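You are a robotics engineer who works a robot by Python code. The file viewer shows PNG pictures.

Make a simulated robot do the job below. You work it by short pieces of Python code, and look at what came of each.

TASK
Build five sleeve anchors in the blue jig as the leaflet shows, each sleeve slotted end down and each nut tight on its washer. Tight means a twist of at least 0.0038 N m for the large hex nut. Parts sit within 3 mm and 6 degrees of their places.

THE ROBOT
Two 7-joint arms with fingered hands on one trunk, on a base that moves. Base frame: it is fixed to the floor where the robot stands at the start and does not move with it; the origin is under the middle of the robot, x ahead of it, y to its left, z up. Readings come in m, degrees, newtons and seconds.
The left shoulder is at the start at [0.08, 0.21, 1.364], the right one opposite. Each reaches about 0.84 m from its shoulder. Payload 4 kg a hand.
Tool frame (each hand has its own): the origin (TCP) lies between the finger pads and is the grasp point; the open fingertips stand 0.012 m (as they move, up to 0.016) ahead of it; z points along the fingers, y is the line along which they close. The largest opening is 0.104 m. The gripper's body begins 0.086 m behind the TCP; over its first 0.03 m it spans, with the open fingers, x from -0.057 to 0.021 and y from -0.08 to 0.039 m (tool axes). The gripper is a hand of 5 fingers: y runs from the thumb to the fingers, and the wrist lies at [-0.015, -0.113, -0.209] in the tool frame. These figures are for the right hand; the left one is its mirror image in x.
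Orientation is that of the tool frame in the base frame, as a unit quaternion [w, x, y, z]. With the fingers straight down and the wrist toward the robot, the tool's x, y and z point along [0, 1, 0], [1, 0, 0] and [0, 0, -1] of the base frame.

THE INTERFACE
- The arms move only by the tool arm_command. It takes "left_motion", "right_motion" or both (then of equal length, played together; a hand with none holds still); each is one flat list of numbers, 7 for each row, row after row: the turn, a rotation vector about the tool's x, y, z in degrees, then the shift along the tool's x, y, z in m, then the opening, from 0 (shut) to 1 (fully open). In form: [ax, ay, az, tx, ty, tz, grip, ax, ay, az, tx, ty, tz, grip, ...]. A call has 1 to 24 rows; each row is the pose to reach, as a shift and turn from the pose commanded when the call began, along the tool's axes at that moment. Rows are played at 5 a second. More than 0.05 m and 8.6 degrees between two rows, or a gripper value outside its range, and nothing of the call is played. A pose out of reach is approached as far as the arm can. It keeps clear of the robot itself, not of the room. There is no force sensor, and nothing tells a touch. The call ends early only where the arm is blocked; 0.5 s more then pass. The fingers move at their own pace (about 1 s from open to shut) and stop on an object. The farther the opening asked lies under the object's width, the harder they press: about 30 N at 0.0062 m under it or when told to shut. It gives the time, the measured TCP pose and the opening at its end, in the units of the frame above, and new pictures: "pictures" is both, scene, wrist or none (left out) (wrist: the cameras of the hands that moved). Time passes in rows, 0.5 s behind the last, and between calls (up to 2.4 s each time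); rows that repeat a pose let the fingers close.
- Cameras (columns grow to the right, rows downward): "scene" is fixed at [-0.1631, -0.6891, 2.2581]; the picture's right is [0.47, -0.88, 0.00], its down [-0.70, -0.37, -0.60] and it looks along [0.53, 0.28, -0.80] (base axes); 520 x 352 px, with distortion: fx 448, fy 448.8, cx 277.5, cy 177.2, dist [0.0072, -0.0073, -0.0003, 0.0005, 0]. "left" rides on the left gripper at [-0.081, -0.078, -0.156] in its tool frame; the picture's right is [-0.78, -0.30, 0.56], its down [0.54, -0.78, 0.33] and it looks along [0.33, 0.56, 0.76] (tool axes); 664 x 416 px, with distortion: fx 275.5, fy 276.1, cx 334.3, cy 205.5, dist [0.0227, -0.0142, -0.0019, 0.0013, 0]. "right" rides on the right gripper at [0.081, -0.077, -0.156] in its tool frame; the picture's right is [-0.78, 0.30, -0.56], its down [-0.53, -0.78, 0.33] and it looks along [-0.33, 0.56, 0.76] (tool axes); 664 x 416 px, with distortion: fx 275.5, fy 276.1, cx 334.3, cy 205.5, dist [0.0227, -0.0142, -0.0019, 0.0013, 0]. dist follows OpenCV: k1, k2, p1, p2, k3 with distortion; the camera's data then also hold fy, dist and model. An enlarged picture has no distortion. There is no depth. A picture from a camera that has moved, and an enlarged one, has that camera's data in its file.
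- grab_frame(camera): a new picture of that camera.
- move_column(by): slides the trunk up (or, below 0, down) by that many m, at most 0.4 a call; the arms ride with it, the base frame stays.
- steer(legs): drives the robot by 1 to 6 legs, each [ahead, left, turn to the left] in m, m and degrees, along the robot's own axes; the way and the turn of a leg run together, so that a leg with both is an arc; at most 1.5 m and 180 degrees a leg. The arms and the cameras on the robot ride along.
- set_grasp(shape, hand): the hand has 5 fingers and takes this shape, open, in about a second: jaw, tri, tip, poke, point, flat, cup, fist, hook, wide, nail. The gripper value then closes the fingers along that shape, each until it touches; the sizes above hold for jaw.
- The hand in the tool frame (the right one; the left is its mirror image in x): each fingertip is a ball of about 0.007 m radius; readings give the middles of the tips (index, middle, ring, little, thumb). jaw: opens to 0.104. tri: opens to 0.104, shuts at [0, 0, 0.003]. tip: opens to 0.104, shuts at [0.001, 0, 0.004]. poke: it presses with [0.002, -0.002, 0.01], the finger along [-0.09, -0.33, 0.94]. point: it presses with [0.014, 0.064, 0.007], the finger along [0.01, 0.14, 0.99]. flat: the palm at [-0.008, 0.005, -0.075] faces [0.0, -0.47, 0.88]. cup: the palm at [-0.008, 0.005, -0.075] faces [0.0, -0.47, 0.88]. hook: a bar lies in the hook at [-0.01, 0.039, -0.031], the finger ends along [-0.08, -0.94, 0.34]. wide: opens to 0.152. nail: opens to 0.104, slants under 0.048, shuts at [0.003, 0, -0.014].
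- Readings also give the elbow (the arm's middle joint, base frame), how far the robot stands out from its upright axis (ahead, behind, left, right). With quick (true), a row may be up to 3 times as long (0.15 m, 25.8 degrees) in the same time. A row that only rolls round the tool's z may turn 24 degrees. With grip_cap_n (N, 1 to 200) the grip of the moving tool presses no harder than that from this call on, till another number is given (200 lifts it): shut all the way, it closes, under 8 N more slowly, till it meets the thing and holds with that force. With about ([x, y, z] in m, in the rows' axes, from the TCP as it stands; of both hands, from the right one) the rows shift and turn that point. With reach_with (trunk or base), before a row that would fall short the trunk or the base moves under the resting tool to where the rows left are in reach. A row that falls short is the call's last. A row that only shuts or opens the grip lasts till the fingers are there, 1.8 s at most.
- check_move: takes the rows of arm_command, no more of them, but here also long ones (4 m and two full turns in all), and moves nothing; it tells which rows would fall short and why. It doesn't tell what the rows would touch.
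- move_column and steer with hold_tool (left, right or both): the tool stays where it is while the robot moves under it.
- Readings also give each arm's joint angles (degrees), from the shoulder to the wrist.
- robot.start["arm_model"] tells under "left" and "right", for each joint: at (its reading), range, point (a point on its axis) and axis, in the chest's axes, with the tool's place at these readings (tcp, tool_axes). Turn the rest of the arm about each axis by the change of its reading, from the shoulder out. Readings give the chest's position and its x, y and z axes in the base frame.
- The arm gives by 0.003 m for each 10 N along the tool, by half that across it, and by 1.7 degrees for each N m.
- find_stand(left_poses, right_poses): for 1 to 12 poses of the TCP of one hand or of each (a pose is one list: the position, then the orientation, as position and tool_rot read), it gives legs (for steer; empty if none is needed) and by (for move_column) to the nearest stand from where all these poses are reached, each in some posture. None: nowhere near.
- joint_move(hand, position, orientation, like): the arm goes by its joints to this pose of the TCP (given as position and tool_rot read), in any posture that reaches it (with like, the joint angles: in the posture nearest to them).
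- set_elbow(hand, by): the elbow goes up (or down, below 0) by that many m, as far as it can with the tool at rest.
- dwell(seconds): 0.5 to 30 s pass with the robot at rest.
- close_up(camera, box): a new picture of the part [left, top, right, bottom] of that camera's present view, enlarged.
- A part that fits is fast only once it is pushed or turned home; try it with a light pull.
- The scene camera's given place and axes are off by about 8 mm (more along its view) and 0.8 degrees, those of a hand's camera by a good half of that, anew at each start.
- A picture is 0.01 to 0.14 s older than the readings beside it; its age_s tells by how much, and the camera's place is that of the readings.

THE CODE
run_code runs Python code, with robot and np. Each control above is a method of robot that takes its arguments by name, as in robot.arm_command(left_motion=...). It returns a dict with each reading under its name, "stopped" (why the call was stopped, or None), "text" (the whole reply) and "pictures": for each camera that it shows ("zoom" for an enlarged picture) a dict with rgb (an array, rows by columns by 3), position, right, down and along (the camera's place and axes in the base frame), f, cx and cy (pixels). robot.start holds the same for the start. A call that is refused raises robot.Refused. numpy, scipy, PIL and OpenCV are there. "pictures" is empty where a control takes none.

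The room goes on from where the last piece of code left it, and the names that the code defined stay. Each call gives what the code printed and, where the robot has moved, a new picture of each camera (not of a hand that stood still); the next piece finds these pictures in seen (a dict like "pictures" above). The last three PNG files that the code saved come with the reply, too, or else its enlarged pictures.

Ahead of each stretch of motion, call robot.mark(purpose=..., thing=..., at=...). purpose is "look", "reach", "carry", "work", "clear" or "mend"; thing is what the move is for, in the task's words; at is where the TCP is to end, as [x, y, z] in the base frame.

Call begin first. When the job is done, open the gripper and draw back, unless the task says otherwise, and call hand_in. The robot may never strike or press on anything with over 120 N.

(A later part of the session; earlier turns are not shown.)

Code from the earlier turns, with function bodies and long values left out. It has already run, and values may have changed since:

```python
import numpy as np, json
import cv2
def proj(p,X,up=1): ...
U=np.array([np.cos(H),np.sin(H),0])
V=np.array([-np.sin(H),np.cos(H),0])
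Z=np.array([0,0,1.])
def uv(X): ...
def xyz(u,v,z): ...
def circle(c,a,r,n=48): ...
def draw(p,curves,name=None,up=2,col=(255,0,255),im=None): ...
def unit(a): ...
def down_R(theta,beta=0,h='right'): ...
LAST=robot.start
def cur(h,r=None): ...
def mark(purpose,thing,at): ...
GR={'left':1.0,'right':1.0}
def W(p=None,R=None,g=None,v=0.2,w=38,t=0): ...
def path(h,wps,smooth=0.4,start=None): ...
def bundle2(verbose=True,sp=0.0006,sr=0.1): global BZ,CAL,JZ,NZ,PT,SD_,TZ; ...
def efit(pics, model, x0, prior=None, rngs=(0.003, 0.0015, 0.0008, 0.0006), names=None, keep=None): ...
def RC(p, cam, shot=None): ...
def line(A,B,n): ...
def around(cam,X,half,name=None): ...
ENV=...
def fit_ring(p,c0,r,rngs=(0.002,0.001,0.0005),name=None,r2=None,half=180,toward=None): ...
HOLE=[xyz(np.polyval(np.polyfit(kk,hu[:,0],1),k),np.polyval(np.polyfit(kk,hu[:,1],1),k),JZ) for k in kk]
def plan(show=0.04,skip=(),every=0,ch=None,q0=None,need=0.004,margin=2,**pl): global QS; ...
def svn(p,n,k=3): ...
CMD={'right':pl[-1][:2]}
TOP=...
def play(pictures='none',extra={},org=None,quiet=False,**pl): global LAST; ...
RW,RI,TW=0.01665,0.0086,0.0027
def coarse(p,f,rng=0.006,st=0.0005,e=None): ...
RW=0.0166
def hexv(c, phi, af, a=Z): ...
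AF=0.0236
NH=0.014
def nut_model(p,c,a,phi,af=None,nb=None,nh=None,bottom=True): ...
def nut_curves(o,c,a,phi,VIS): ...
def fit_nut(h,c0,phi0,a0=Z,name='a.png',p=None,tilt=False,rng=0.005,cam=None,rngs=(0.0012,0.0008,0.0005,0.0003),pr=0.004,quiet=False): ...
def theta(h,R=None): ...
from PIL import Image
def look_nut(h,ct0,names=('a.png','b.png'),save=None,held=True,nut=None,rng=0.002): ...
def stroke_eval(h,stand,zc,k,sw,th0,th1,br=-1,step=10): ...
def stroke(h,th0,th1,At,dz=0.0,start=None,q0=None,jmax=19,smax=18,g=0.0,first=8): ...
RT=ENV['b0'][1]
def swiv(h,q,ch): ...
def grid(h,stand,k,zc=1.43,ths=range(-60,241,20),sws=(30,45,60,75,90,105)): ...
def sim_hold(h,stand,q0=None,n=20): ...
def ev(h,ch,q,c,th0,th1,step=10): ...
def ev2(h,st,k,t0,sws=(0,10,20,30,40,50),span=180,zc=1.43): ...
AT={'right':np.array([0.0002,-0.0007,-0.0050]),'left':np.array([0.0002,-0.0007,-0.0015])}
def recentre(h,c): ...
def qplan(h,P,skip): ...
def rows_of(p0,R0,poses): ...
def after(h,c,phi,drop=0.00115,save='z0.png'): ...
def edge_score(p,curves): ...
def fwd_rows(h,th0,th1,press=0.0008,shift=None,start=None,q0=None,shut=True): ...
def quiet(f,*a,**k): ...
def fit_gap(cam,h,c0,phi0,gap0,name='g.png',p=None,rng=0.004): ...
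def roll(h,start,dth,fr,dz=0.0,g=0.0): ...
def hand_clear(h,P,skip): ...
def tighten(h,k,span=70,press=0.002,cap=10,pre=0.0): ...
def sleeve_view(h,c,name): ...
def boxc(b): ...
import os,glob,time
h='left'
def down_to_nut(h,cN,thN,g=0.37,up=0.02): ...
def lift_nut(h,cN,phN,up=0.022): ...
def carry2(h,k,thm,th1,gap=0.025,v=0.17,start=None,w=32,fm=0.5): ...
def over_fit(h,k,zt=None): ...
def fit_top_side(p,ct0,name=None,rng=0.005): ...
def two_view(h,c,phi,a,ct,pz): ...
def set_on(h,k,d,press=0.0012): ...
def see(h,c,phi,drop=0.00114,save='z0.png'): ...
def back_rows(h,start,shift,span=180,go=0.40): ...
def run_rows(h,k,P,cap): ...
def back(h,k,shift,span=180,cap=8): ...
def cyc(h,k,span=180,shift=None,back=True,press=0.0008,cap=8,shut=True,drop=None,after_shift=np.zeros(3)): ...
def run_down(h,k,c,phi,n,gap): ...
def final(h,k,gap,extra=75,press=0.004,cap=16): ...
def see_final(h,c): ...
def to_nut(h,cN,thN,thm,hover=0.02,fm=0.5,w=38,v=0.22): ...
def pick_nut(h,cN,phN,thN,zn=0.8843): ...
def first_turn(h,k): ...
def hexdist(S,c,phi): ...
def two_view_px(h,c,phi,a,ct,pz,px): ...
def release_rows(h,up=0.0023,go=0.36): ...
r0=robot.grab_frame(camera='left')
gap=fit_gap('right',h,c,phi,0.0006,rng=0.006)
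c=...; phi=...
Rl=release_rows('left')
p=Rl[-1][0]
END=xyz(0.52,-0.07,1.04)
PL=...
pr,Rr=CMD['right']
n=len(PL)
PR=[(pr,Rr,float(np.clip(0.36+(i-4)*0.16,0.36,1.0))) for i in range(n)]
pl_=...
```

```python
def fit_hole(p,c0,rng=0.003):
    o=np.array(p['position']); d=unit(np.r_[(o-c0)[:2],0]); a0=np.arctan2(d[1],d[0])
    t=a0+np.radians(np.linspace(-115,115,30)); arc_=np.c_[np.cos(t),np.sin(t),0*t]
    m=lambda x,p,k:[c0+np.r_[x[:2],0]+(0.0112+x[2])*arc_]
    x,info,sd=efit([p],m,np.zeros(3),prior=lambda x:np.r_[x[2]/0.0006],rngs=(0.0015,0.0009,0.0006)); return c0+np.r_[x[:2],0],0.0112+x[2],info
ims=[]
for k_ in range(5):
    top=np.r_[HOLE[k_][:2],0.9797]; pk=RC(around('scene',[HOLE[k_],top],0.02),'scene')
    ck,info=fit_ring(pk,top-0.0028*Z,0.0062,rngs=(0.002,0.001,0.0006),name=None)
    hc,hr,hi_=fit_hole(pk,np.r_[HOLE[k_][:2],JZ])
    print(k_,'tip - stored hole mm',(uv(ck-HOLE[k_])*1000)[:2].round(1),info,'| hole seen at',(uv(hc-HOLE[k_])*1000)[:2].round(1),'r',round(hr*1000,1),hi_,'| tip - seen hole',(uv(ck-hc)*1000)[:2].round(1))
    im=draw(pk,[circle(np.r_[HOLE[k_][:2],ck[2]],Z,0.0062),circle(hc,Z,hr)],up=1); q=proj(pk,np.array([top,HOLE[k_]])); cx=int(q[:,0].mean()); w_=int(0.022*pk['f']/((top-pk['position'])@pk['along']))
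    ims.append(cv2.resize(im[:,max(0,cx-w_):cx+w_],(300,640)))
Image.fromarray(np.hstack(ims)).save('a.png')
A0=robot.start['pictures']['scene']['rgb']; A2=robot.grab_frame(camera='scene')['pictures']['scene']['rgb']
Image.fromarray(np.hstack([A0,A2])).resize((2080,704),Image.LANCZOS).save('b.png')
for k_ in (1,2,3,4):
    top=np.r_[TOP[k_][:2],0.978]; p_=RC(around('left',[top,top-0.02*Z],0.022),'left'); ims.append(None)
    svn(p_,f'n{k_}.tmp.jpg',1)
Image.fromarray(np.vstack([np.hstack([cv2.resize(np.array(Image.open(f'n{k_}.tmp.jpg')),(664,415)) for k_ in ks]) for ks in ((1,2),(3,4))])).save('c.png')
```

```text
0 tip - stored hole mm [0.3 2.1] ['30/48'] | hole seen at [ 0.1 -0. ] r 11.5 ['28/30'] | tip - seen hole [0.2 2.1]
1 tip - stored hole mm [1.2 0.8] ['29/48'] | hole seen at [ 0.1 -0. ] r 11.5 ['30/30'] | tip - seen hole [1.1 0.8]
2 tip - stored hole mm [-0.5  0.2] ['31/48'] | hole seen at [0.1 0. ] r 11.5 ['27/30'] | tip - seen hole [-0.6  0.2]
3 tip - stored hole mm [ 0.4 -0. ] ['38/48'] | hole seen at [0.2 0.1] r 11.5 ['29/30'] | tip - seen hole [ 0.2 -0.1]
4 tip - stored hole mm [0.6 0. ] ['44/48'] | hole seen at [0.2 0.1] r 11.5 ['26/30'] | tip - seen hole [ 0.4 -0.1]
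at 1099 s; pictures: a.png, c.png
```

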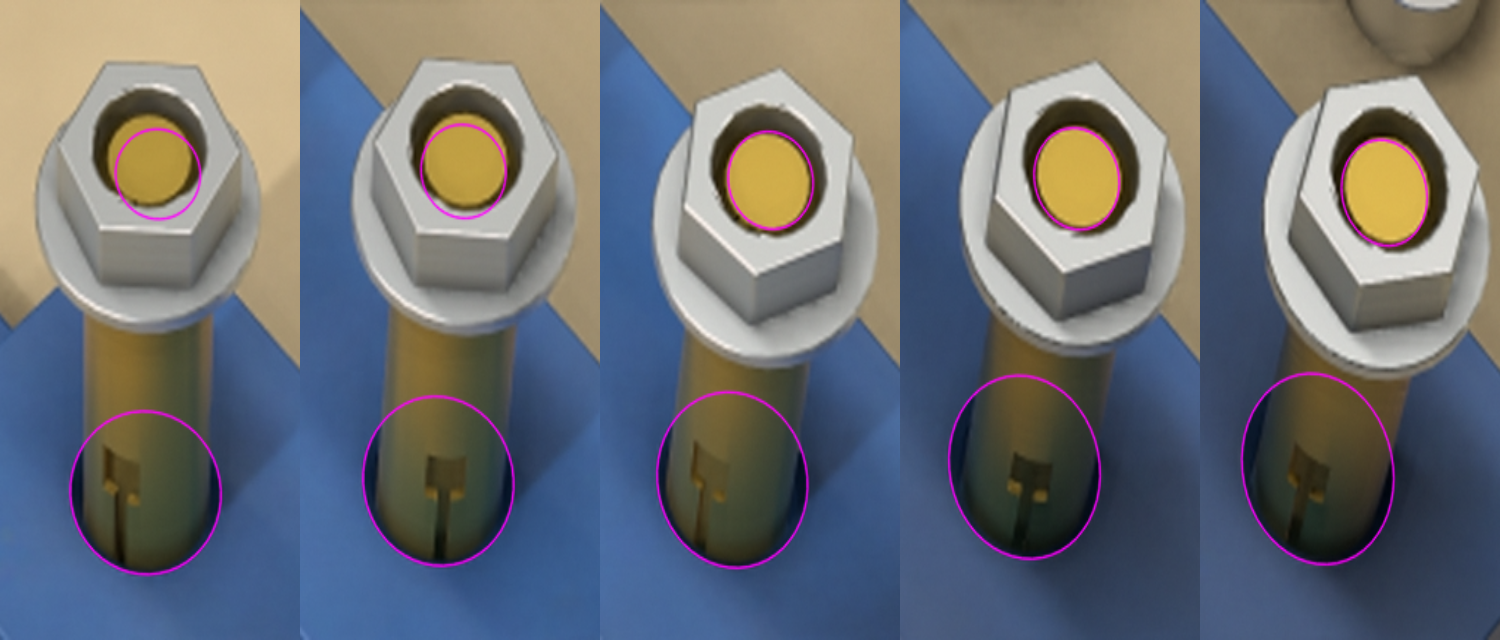

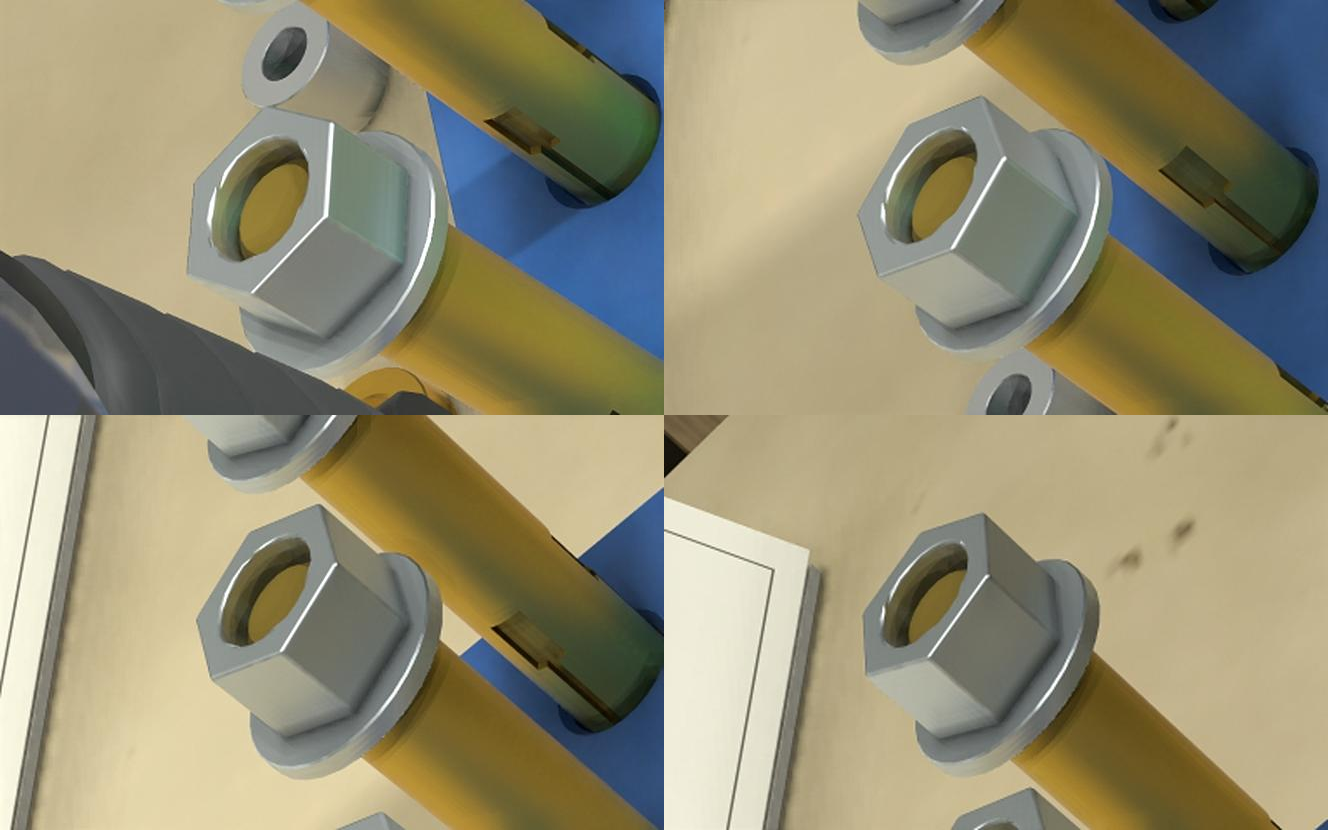

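```python
PH={0:46,1:46,2:13,3:7,4:5}; ims=[]
for k_ in range(5):
    top=np.r_[HOLE[k_][:2],0.9797]; pk=RC(around('scene',[HOLE[k_],top],0.02),'scene'); o=np.array(pk['position'])
    tip,_=fit_ring(pk,top-0.0028*Z,0.0062,rngs=(0.002,0.001,0.0006),name=None); c0=np.r_[tip[:2],0.9797]
    ph0=max(np.arange(0,60,2.0),key=lambda f: edge_score(pk,nut_model(pk,c0,Z,f,bottom=True)[:-1]))
    V0=hexv(c0,ph0,AF,Z); M0=(V0+np.roll(V0,-1,0))/2; VIS=[unit(M-c0)@unit(o-M)>0.03 for M in M0]
    dv=unit(np.r_[(o-c0)[:2],0]); a0=np.arctan2(dv[1],dv[0]); ev_=np.cross(Z,dv)
    def arcw(c,r,t0,t1,n):
        t=a0+np.radians(np.linspace(t0,t1,n)); return c+r*np.c_[np.cos(t),np.sin(t),0*t]
    def m(x,p,k):
        cn=c0+np.r_[x[:2],0]; cw=c0-NH*Z+np.r_[x[3:5],0]; cs=np.r_[HOLE[k_][:2],JZ]+x[5]*ev_; st=np.r_[c0[:2],0.955]+x[6]*ev_
        return nut_curves(o,cn,Z,ph0+np.degrees(x[2]*50),VIS)+[arcw(cw,RW-0.0001,-110,110,44),arcw(cw-(TW-0.0002)*Z,RW,-80,80,28)]+[line(cs+0.008*Z+s*0.0095*ev_,cs+0.55*(st-cs)+s*0.0095*ev_,14) for s in (-1,1)]
    x,info,sd=efit([pk],m,np.zeros(7),prior=lambda x:x/0.004,rngs=(0.0012,0.0009,0.0006,0.0005),names=['t.png'])
    cn=c0+np.r_[x[:2],0]; cw=c0+np.r_[x[3:5],0]; dn=(uv(cn-HOLE[k_])*1000)[:2]; dw=(uv(cw-HOLE[k_])*1000)[:2]
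    print(k_,'nut',dn.round(1),round(np.hypot(*dn),1),'washer',dw.round(1),round(np.hypot(*dw),1),'sleeve foot across view',round(x[5]*1000,1),'top across view',round((cn-HOLE[k_])@ev_*1000,1),info)
    im=np.array(Image.open('t.png')); q=proj(pk,np.array([top,HOLE[k_]]),2); cx=int(q[:,0].mean()); w_=int(2*0.022*pk['f']/((top-o)@pk['along'])); ims.append(cv2.resize(im[:,max(0,cx-w_):cx+w_],(330,700)))
os.remove('t.png'); Image.fromarray(np.hstack(ims)).save('a.png')
Image.fromarray(np.vstack([A0,A2])).resize((1040,1408),Image.LANCZOS).save('d.png')
```

```text
0 nut [0.5 2.4] 2.5 washer [0.5 2.6] 2.6 sleeve foot across view 0.0 top across view -1.4 ['142/235']
1 nut [1.5 1. ] 1.8 washer [1.8 1. ] 2.1 sleeve foot across view 0.3 top across view 0.1 ['157/235']
2 nut [-0.6  0.3] 0.7 washer [-0.5 -0.5] 0.7 sleeve foot across view -0.2 top across view -0.6 ['131/225']
3 nut [0.4 0.1] 0.4 washer [1.4 0.6] 1.5 sleeve foot across view 0.5 top across view 0.2 ['131/225']
4 nut [0.6 0.1] 0.6 washer [0.8 0.2] 0.8 sleeve foot across view 0.4 top across view 0.2 ['117/225']
at 1106 s; pictures: a.png, d.png
```

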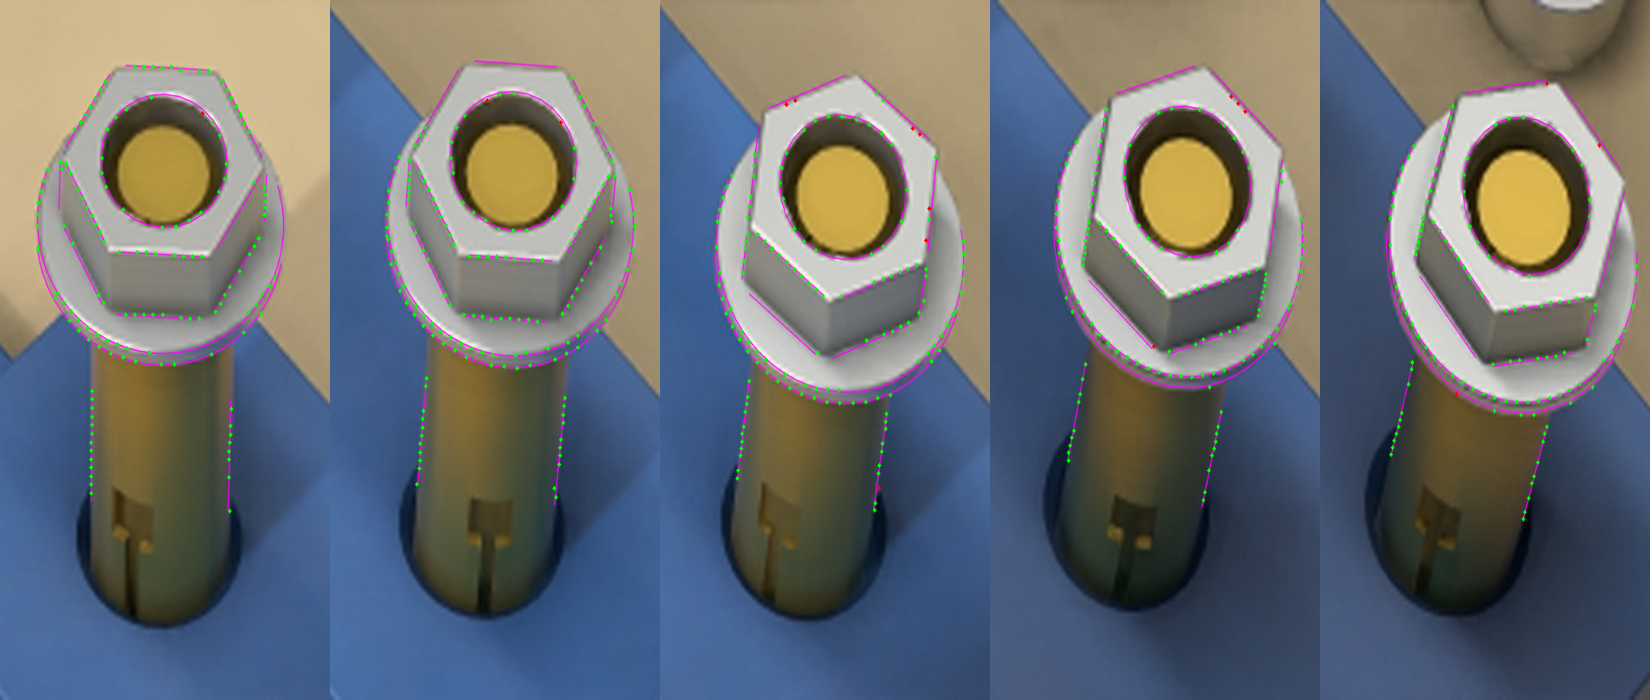

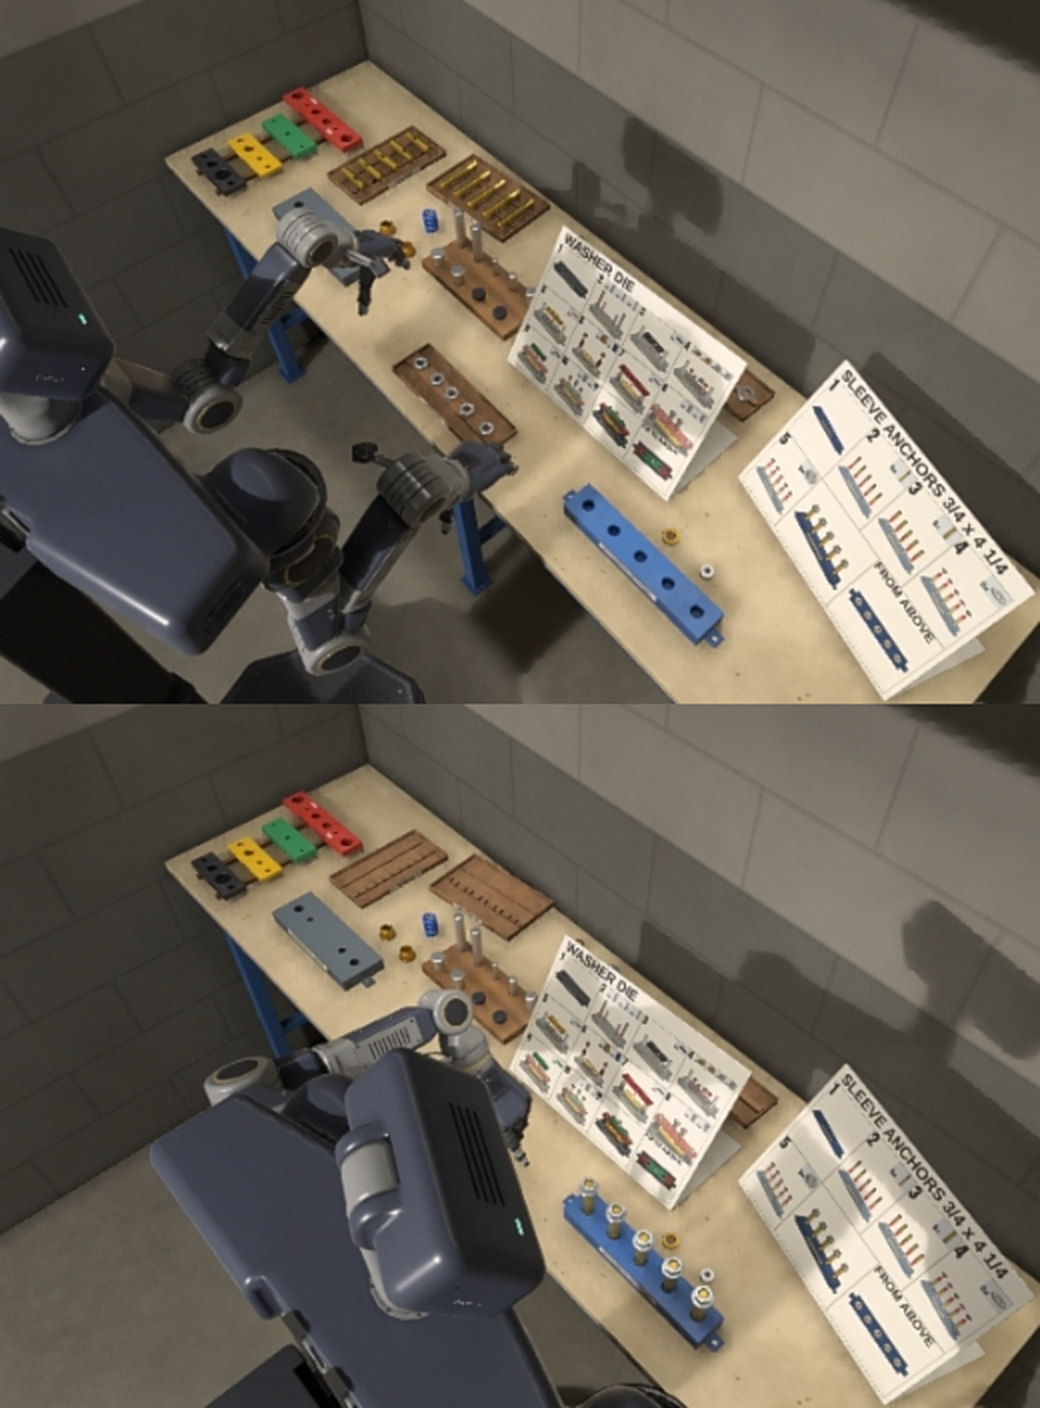

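```python
c=xyz(0.5966,-0.195,0.9782); phi=45.7; th=phi-120-2
p,R=CMD['left']; off=cur('left')[0]-p; Re=down_R(th); pe=c-Re@AT['left']-off+0.022*Z
P=path('left',[W(pe+0.02*Z,Re,g=0.42,v=0.15),W(pe,g=0.38,v=0.06)],start=(p,R,1.0),smooth=0.5)
if plan(left=P):
    mark('mend','sleeve anchor',pe-0.022*Z); r=play(left=P,org=CMD)
    pz=RC(around('left',[c,c-0.05*Z],0.024),'left'); c,phi,a=fit_nut('left',c,phi,Z,name='a.png',p=pz,tilt=True,rng=0.005)
```

```text
left 10 rows; end q [ 68.  52. -97.  83.  87. -61. -67.] miss 0.0 limit margin 19.0 (j1 row 0) max step 5.0
clearance: [('left hand n0', 11, 9), ('left hand b0', 15, 9), ('left hand n1', 22, 9), ('left hand w0', 23, 9), ('left hand b1', 26, 9), ('left hand w1', 29, 9)]
10 rows: every row is in reach
left at [ 0.5947 -0.1962  0.9981] off mm [-2.   1.6 -0.1] raw off [-2.6  1.2  0.3] deg 0.53 w 0.0393 q [69.1, 52.2, -98.1, 84.4, 86.4, -61.7, -66.9] elbow [0.311 0.043 1.246]
nut top [ 0.5986 -0.1947  0.9785] phi 44.6 tilt [0.9 1.4] ['87/135'] in tool [ 4.1 -0.5 19.5] [ 1.3 -1.2]
at 1110 s; pictures: scene, left, a.png
```

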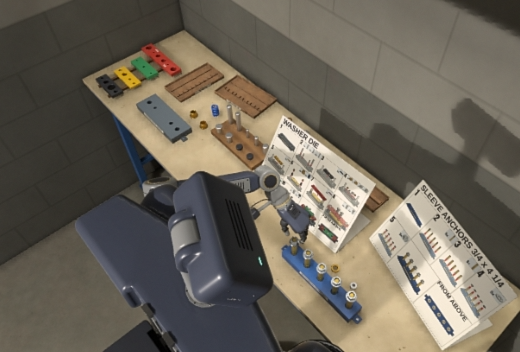

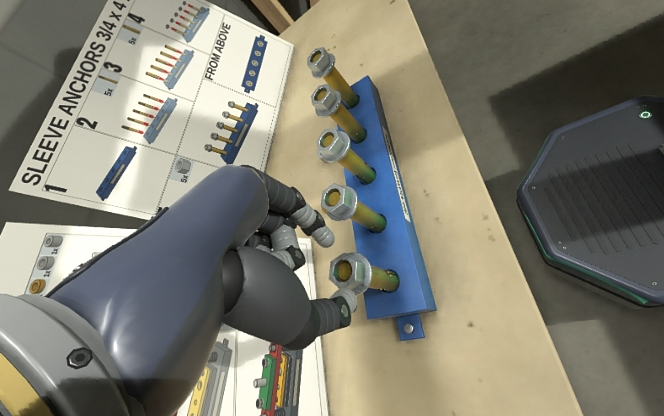

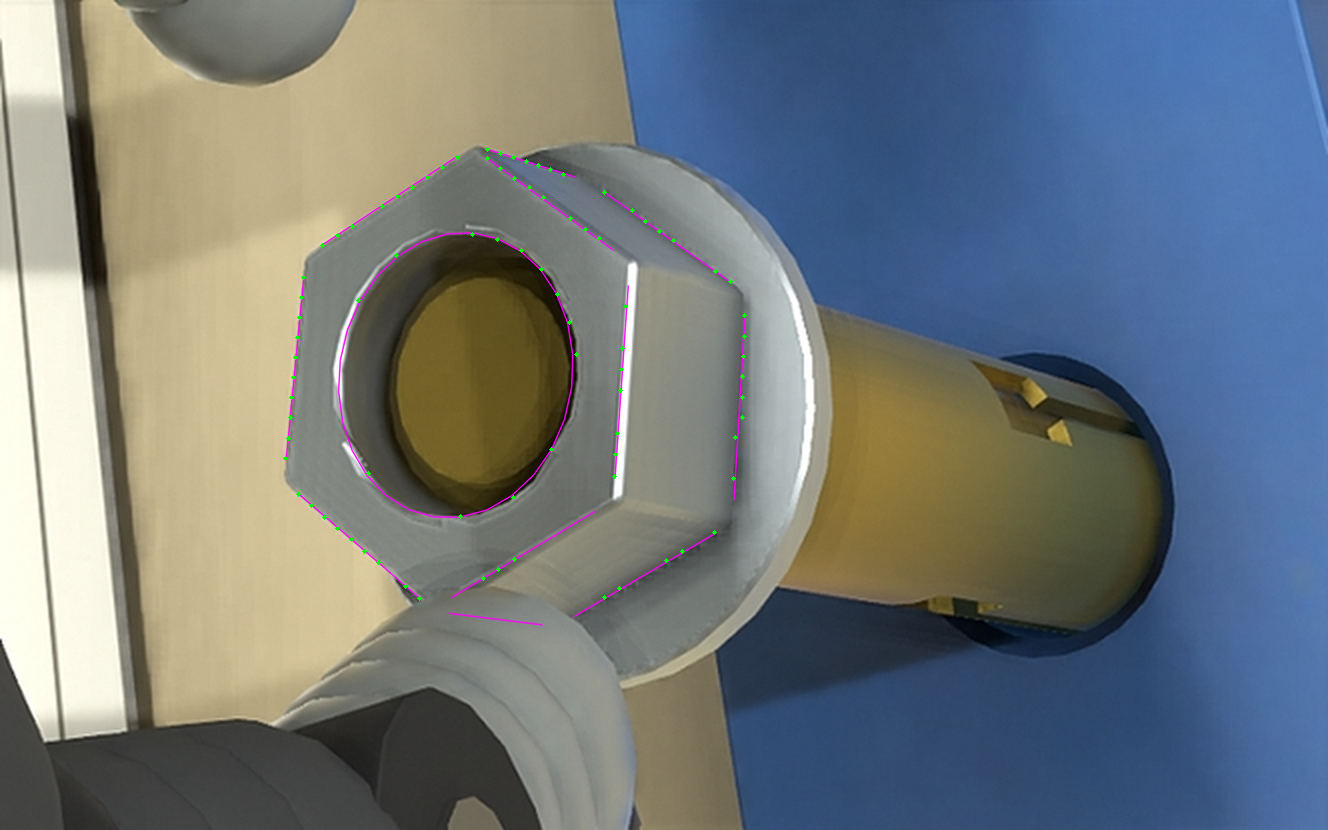

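```python
def lean_own(pz,c):
    o=np.array(pz['position']); dv=unit(np.r_[(o-c)[:2],0]); e=np.cross(Z,dv); a0=np.arctan2(dv[1],dv[0]); c0=c-0.0842*Z
    t=a0+np.radians(np.linspace(-118,118,44)); arc_=np.c_[np.cos(t),np.sin(t),0*t]
    c0=c0+coarse(pz,[c0+0.0115*arc_],0.005,0.0004,(U,V))
    x,info,sd=efit([pz],lambda x,p,k:[c0+np.r_[x[:2],0]+(0.0115+x[2])*arc_],np.zeros(3),prior=lambda x:np.r_[x[2]/0.0004],rngs=(0.001,0.0006,0.0004),names=['b.png'])
    dd=c-(c0+np.r_[x[:2],0]); print('nut - hole (u,v) mm',(uv(dd)*1000)[:2].round(1),'across view',round(dd@e*1000,1),'dir',uv(e)[:2].round(2),'r',round((0.0115+x[2])*1000,1),info)
lean_own(pz,c)
D=-0.0005*U-0.0023*V; cT=c+D
P=down_to_nut('left',cT,phi-120-2,g=0.36,up=0.012)
if plan(left=P,skip=('b0','w0','n0')):
    mark('mend','sleeve anchor',P[-1][0]); r=play(left=P+[(*P[-1][:2],0.0)],org=CMD,extra=dict(grip_cap_n=7))
    pz=RC(around('left',[c,c-0.07*Z],0.022),'left'); c1,phi1,a1=fit_nut('left',cT,phi,Z,name='a.png',p=pz,tilt=True,rng=0.004); lean_own(pz,c1)
    ps_=RC(around('scene',[HOLE[0],np.r_[HOLE[0][:2],0.98]],0.025),'scene'); draw(ps_,[circle(np.r_[HOLE[0][:2],0.9769],Z,0.0062),circle(np.r_[HOLE[0][:2],0.9657],Z,RW),circle(np.r_[HOLE[0][:2],JZ],Z,0.0115)],'c.png')
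```

```text
nut - hole (u,v) mm [0.9 2. ] across view -2.2 dir [-0.44 -0.9 ] r 11.6 ['40/44']
left 5 rows; end q [ 66.  51. -98.  80.  87. -61. -70.] miss 0.0 limit margin 39.0 (j1 row 0) max step 2.0
clearance: [('left hand n1', 10, 4), ('left hand b1', 15, 4), ('left hand w1', 16, 4)]
5 rows: every row is in reach
left at [ 0.5986 -0.1975  0.9791] off mm [-1.3  1.7  1. ] raw off [-1.4  0.7 -0.4] deg 0.28 w 0.0203 q [67.3, 50.4, -97.9, 80.3, 86.5, -60.9, -70.1] elbow [0.315 0.035 1.241]
nut top [ 0.5986 -0.1954  0.9795] phi 44.5 tilt [1.4 0.6] ['75/135'] in tool [ 0.5 -2.  -0.4] [ 1.5 -0.5]
nut - hole (u,v) mm [1.3 1.2] across view -1.7 dir [-0.46 -0.89] r 11.6 ['40/44']
at 1113 s; pictures: scene, left, a.png, b.png, c.png
```

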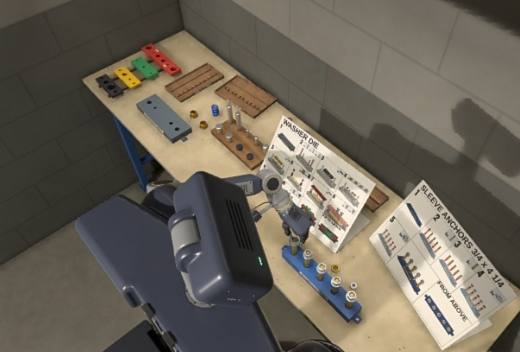

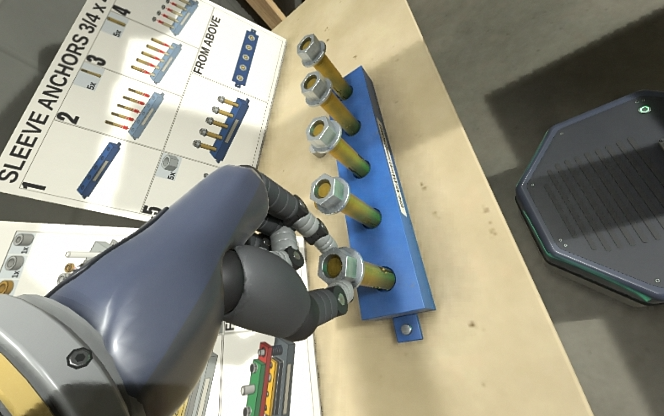

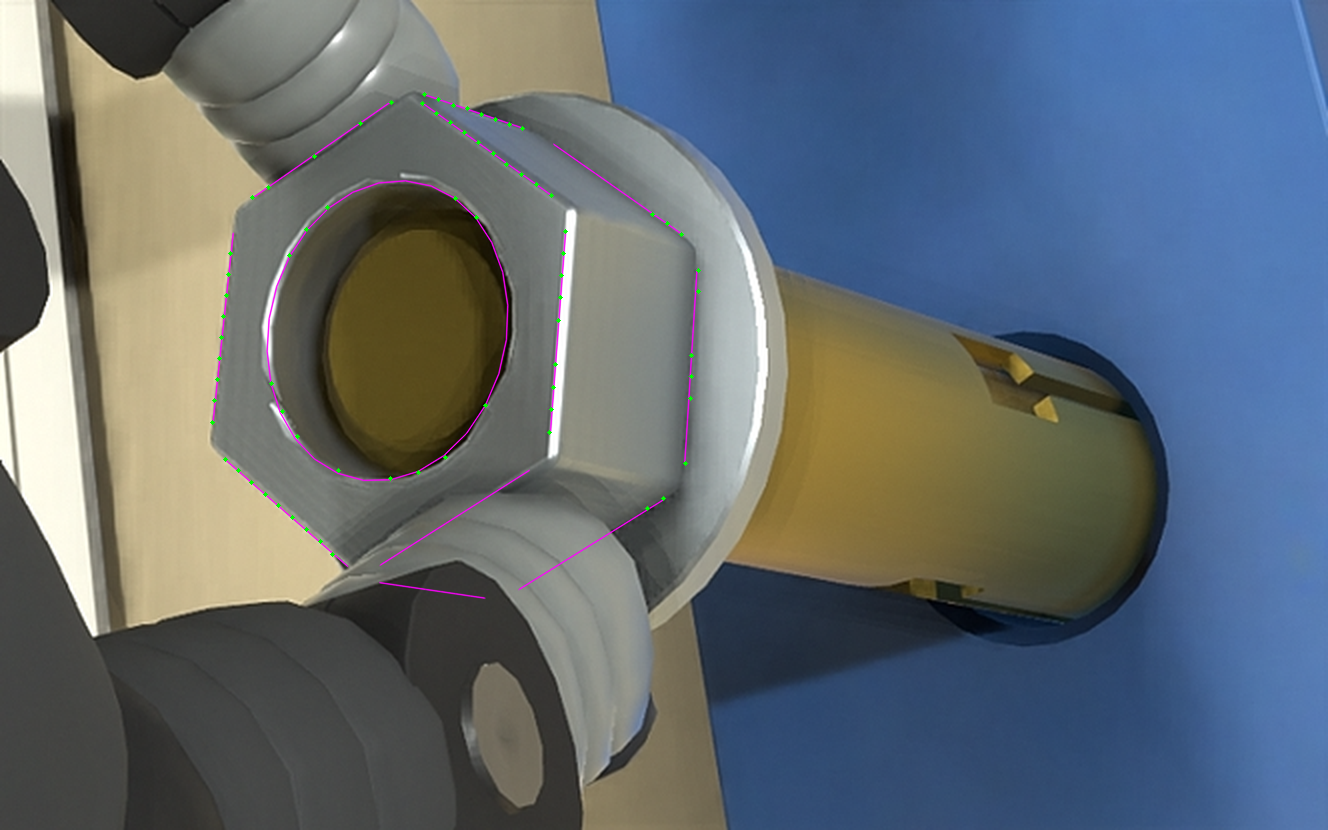

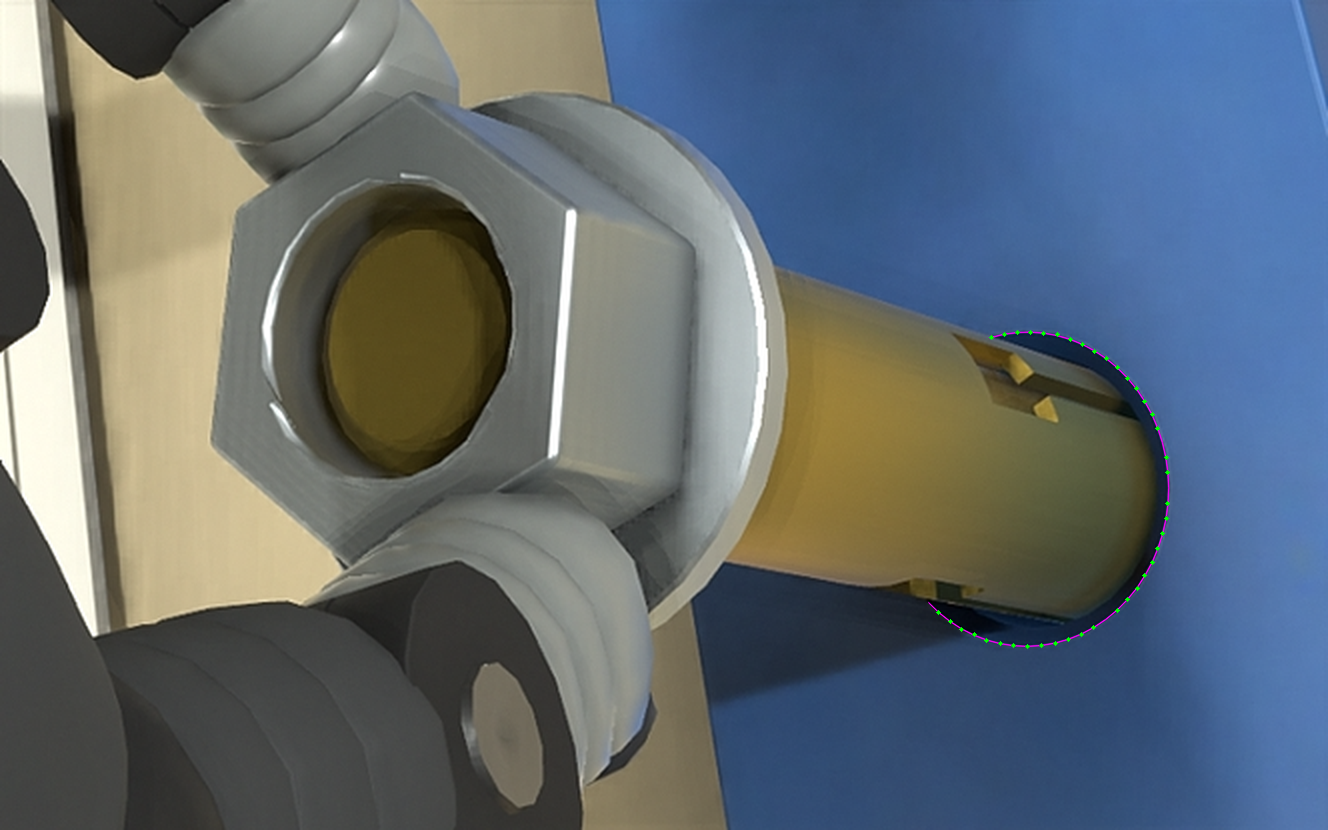

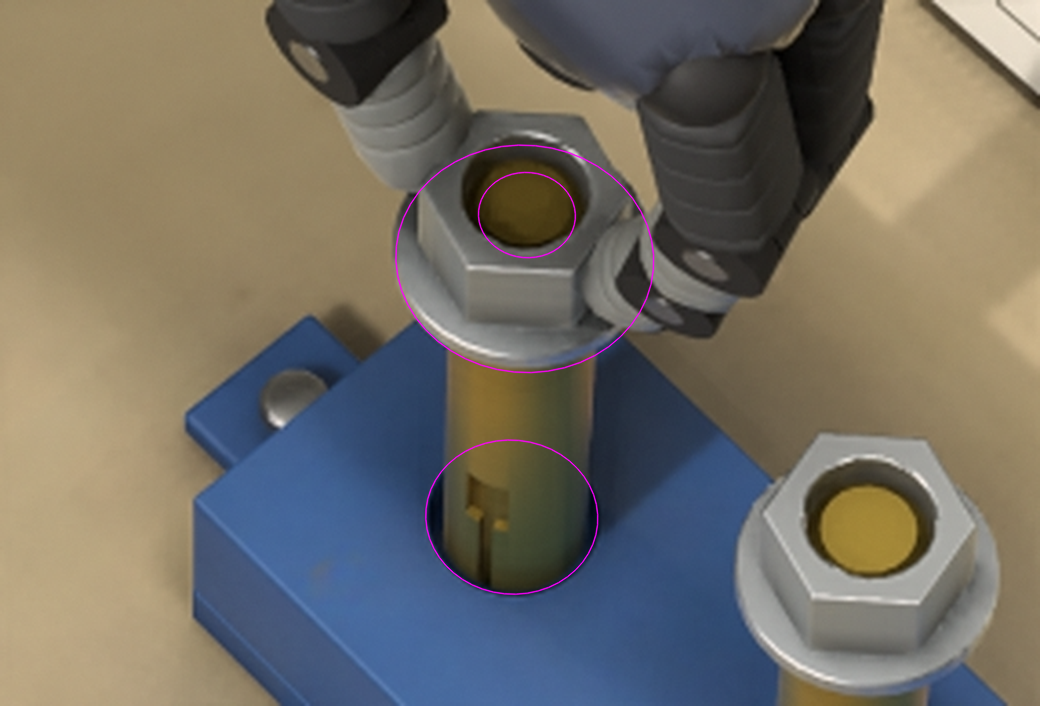

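```python
p,R=CMD['left']; pe=p-0.0015*U-0.0014*V
mark('mend','sleeve anchor',pe)
r=play(left=[(0.5*(p+pe),R,0.0),(pe,R,0.0),(pe,R,0.0),(pe,R,0.36)],org=CMD,extra=dict(grip_cap_n=7))
pz=RC(around('left',[c,c-0.07*Z],0.022),'left'); c2,phi2,a2=fit_nut('left',c1-0.0014*(U+V),phi1,Z,name='a.png',p=pz,tilt=True,rng=0.004); lean_own(pz,c2)
ps_=RC(around('scene',[HOLE[0],np.r_[HOLE[0][:2],0.98]],0.025),'scene'); draw(ps_,[circle(np.r_[HOLE[0][:2],0.9769],Z,0.0062),circle(np.r_[HOLE[0][:2],0.9657],Z,RW),circle(np.r_[HOLE[0][:2],JZ],Z,0.0115)],'c.png')
```

```text
left at [ 0.5965 -0.1987  0.9786] off mm [-2.   1.9  0.5] raw off [-1.7  1.6 -0. ] deg 0.42 w 0.0375 q [67.6, 50.3, -98.2, 80.9, 86.1, -60.8, -69.8] elbow [0.313 0.034 1.239]
nut top [ 0.5986 -0.1971  0.9781] phi 44.5 tilt [ 0.6 -0.5] ['114/135'] in tool [ 2.3 -1.   0.5] [0.4 0.3]
nut - hole (u,v) mm [ 1.1 -0.6] across view 0.1 dir [-0.46 -0.89] r 11.6 ['42/44']
at 1115 s; pictures: scene, left, a.png, b.png, c.png
```

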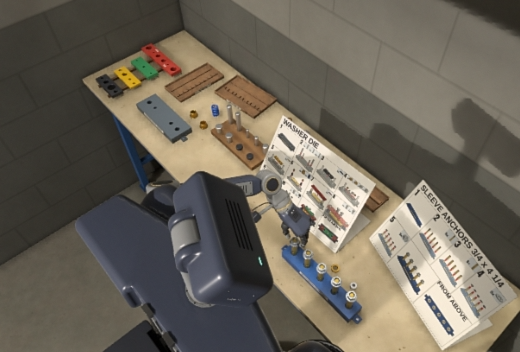

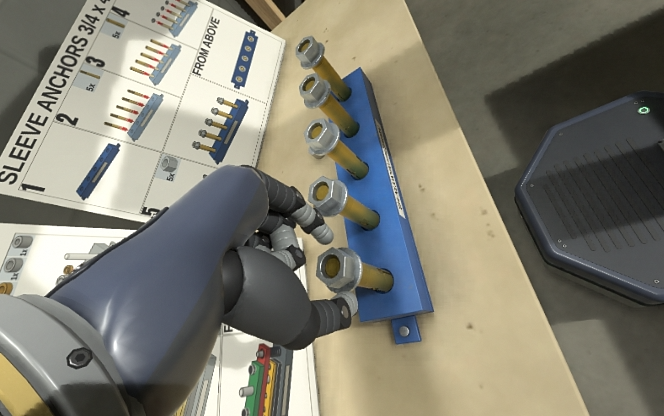

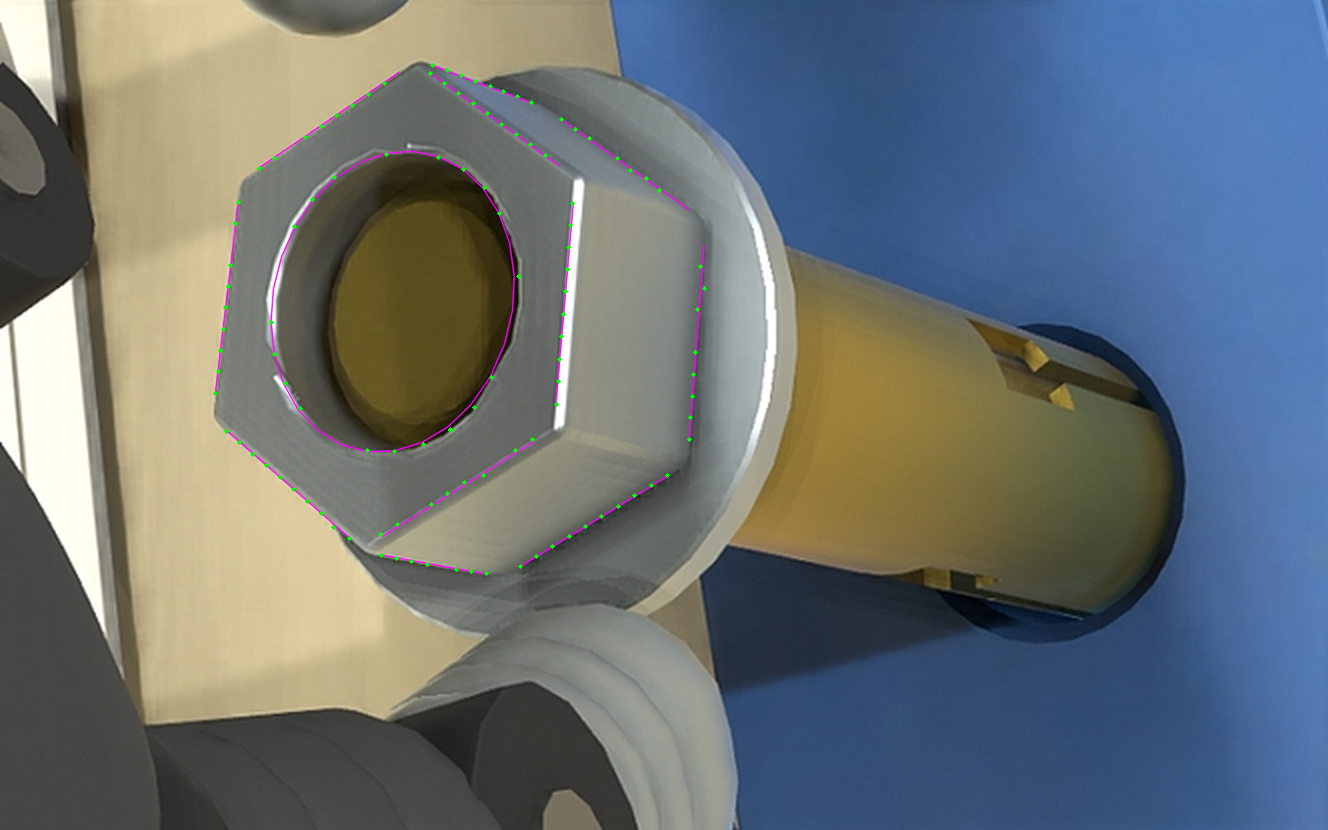

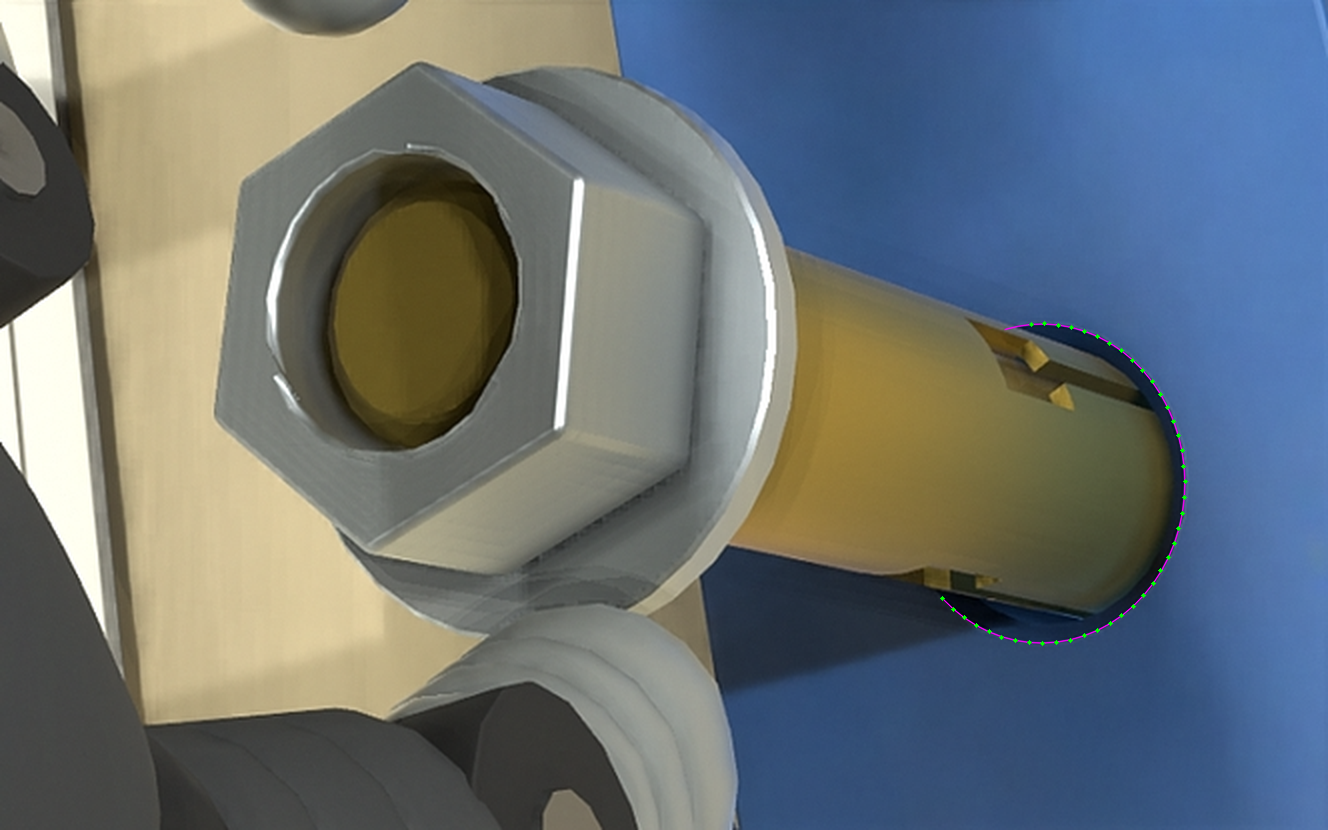

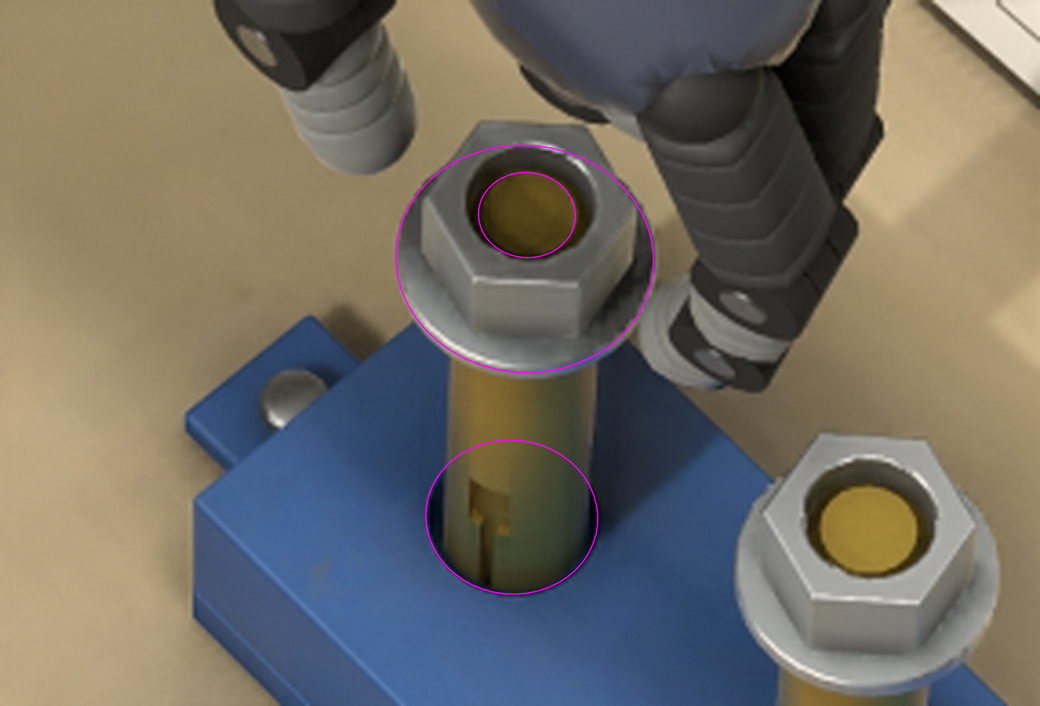

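```python
p,R=CMD['left']; END=xyz(0.51,-0.05,1.06)
P=path('left',[W(p+0.04*Z,v=0.1),W(END,down_R(-80),g=1.0,v=0.2)],start=(p,R,0.36),smooth=0.5)
if plan(left=P,skip=('b0','w0','n0')):
    mark('clear','sleeve anchor',END); r=play(left=P,org=CMD)
    for k_ in range(5):
        top=np.r_[HOLE[k_][:2],0.9797]; pk=RC(around('scene',[HOLE[k_],top],0.02),'scene'); o=np.array(pk['position'])
        tip,_=fit_ring(pk,top-0.0028*Z,0.0062,rngs=(0.002,0.001,0.0006),name=None); c0=np.r_[tip[:2],0.9797]
        ph0=max(np.arange(0,60,2.0),key=lambda f: edge_score(pk,nut_model(pk,c0,Z,f,bottom=True)[:-1]))
        V0=hexv(c0,ph0,AF,Z); M0=(V0+np.roll(V0,-1,0))/2; VIS=[unit(M-c0)@unit(o-M)>0.03 for M in M0]
        dv=unit(np.r_[(o-c0)[:2],0]); a0=np.arctan2(dv[1],dv[0]); ev_=np.cross(Z,dv)
        x,info,sd=efit([pk],m,np.zeros(7),prior=lambda x:x/0.004,rngs=(0.0012,0.0009,0.0006,0.0005))
        dn=(uv(c0+np.r_[x[:2],0]-HOLE[k_])*1000)[:2]; dw=(uv(c0+np.r_[x[3:5],0]-HOLE[k_])*1000)[:2]
        print(k_,'nut',dn.round(1),round(np.hypot(*dn),1),'washer',dw.round(1),round(np.hypot(*dw),1),'phi',round(ph0+np.degrees(x[2]*50),1),info)
    ps_=RC(around('scene',[xyz(0.596,-0.2,0.98),xyz(0.596,-0.45,0.98),xyz(0.596,-0.2,0.895),xyz(0.596,-0.45,0.895)],0.04),'scene'); svn(ps_,'z2.png',2)
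    pl_=RC(around('left',[xyz(0.596,-0.2,0.98),xyz(0.596,-0.45,0.98),xyz(0.596,-0.2,0.895),xyz(0.596,-0.45,0.895)],0.03),'left'); svn(pl_,'z0.png',2)
```

```text
left 9 rows; end q [ 94.  62. -96.  90.  99. -81. -86.] miss 0.0 limit margin 13.0 (j1 row 8) max step 6.0
clearance: [('left hand n1', 12, 0), ('left hand b1', 16, 0), ('left hand w1', 17, 0)]
9 rows: every row is in reach
left at [ 0.5098 -0.0483  1.0623] off mm [-0.2  1.7  2.3] raw off [0.7 2.7 0.5] deg 0.39 w 0.0975 q [94.3, 62.7, -96.3, 89.8, 99.6, -80.3, -86.9] elbow [0.204 0.079 1.293]
0 nut [0.4 0.2] 0.5 washer [0.6 0.4] 0.7 phi 44.4 ['163/235']
1 nut [1.5 1. ] 1.8 washer [1.8 1. ] 2.1 phi 44.0 ['155/235']
2 nut [-0.6  0.3] 0.7 washer [-0.5 -0.5] 0.7 phi 8.4 ['116/225']
3 nut [0.4 0.1] 0.4 washer [1.4 0.6] 1.5 phi 4.2 ['132/225']
4 nut [0.6 0.1] 0.6 washer [0.8 0.2] 0.8 phi 55.5 ['112/225']
at 1118 s; pictures: scene, left, z2.png, z0.png
```

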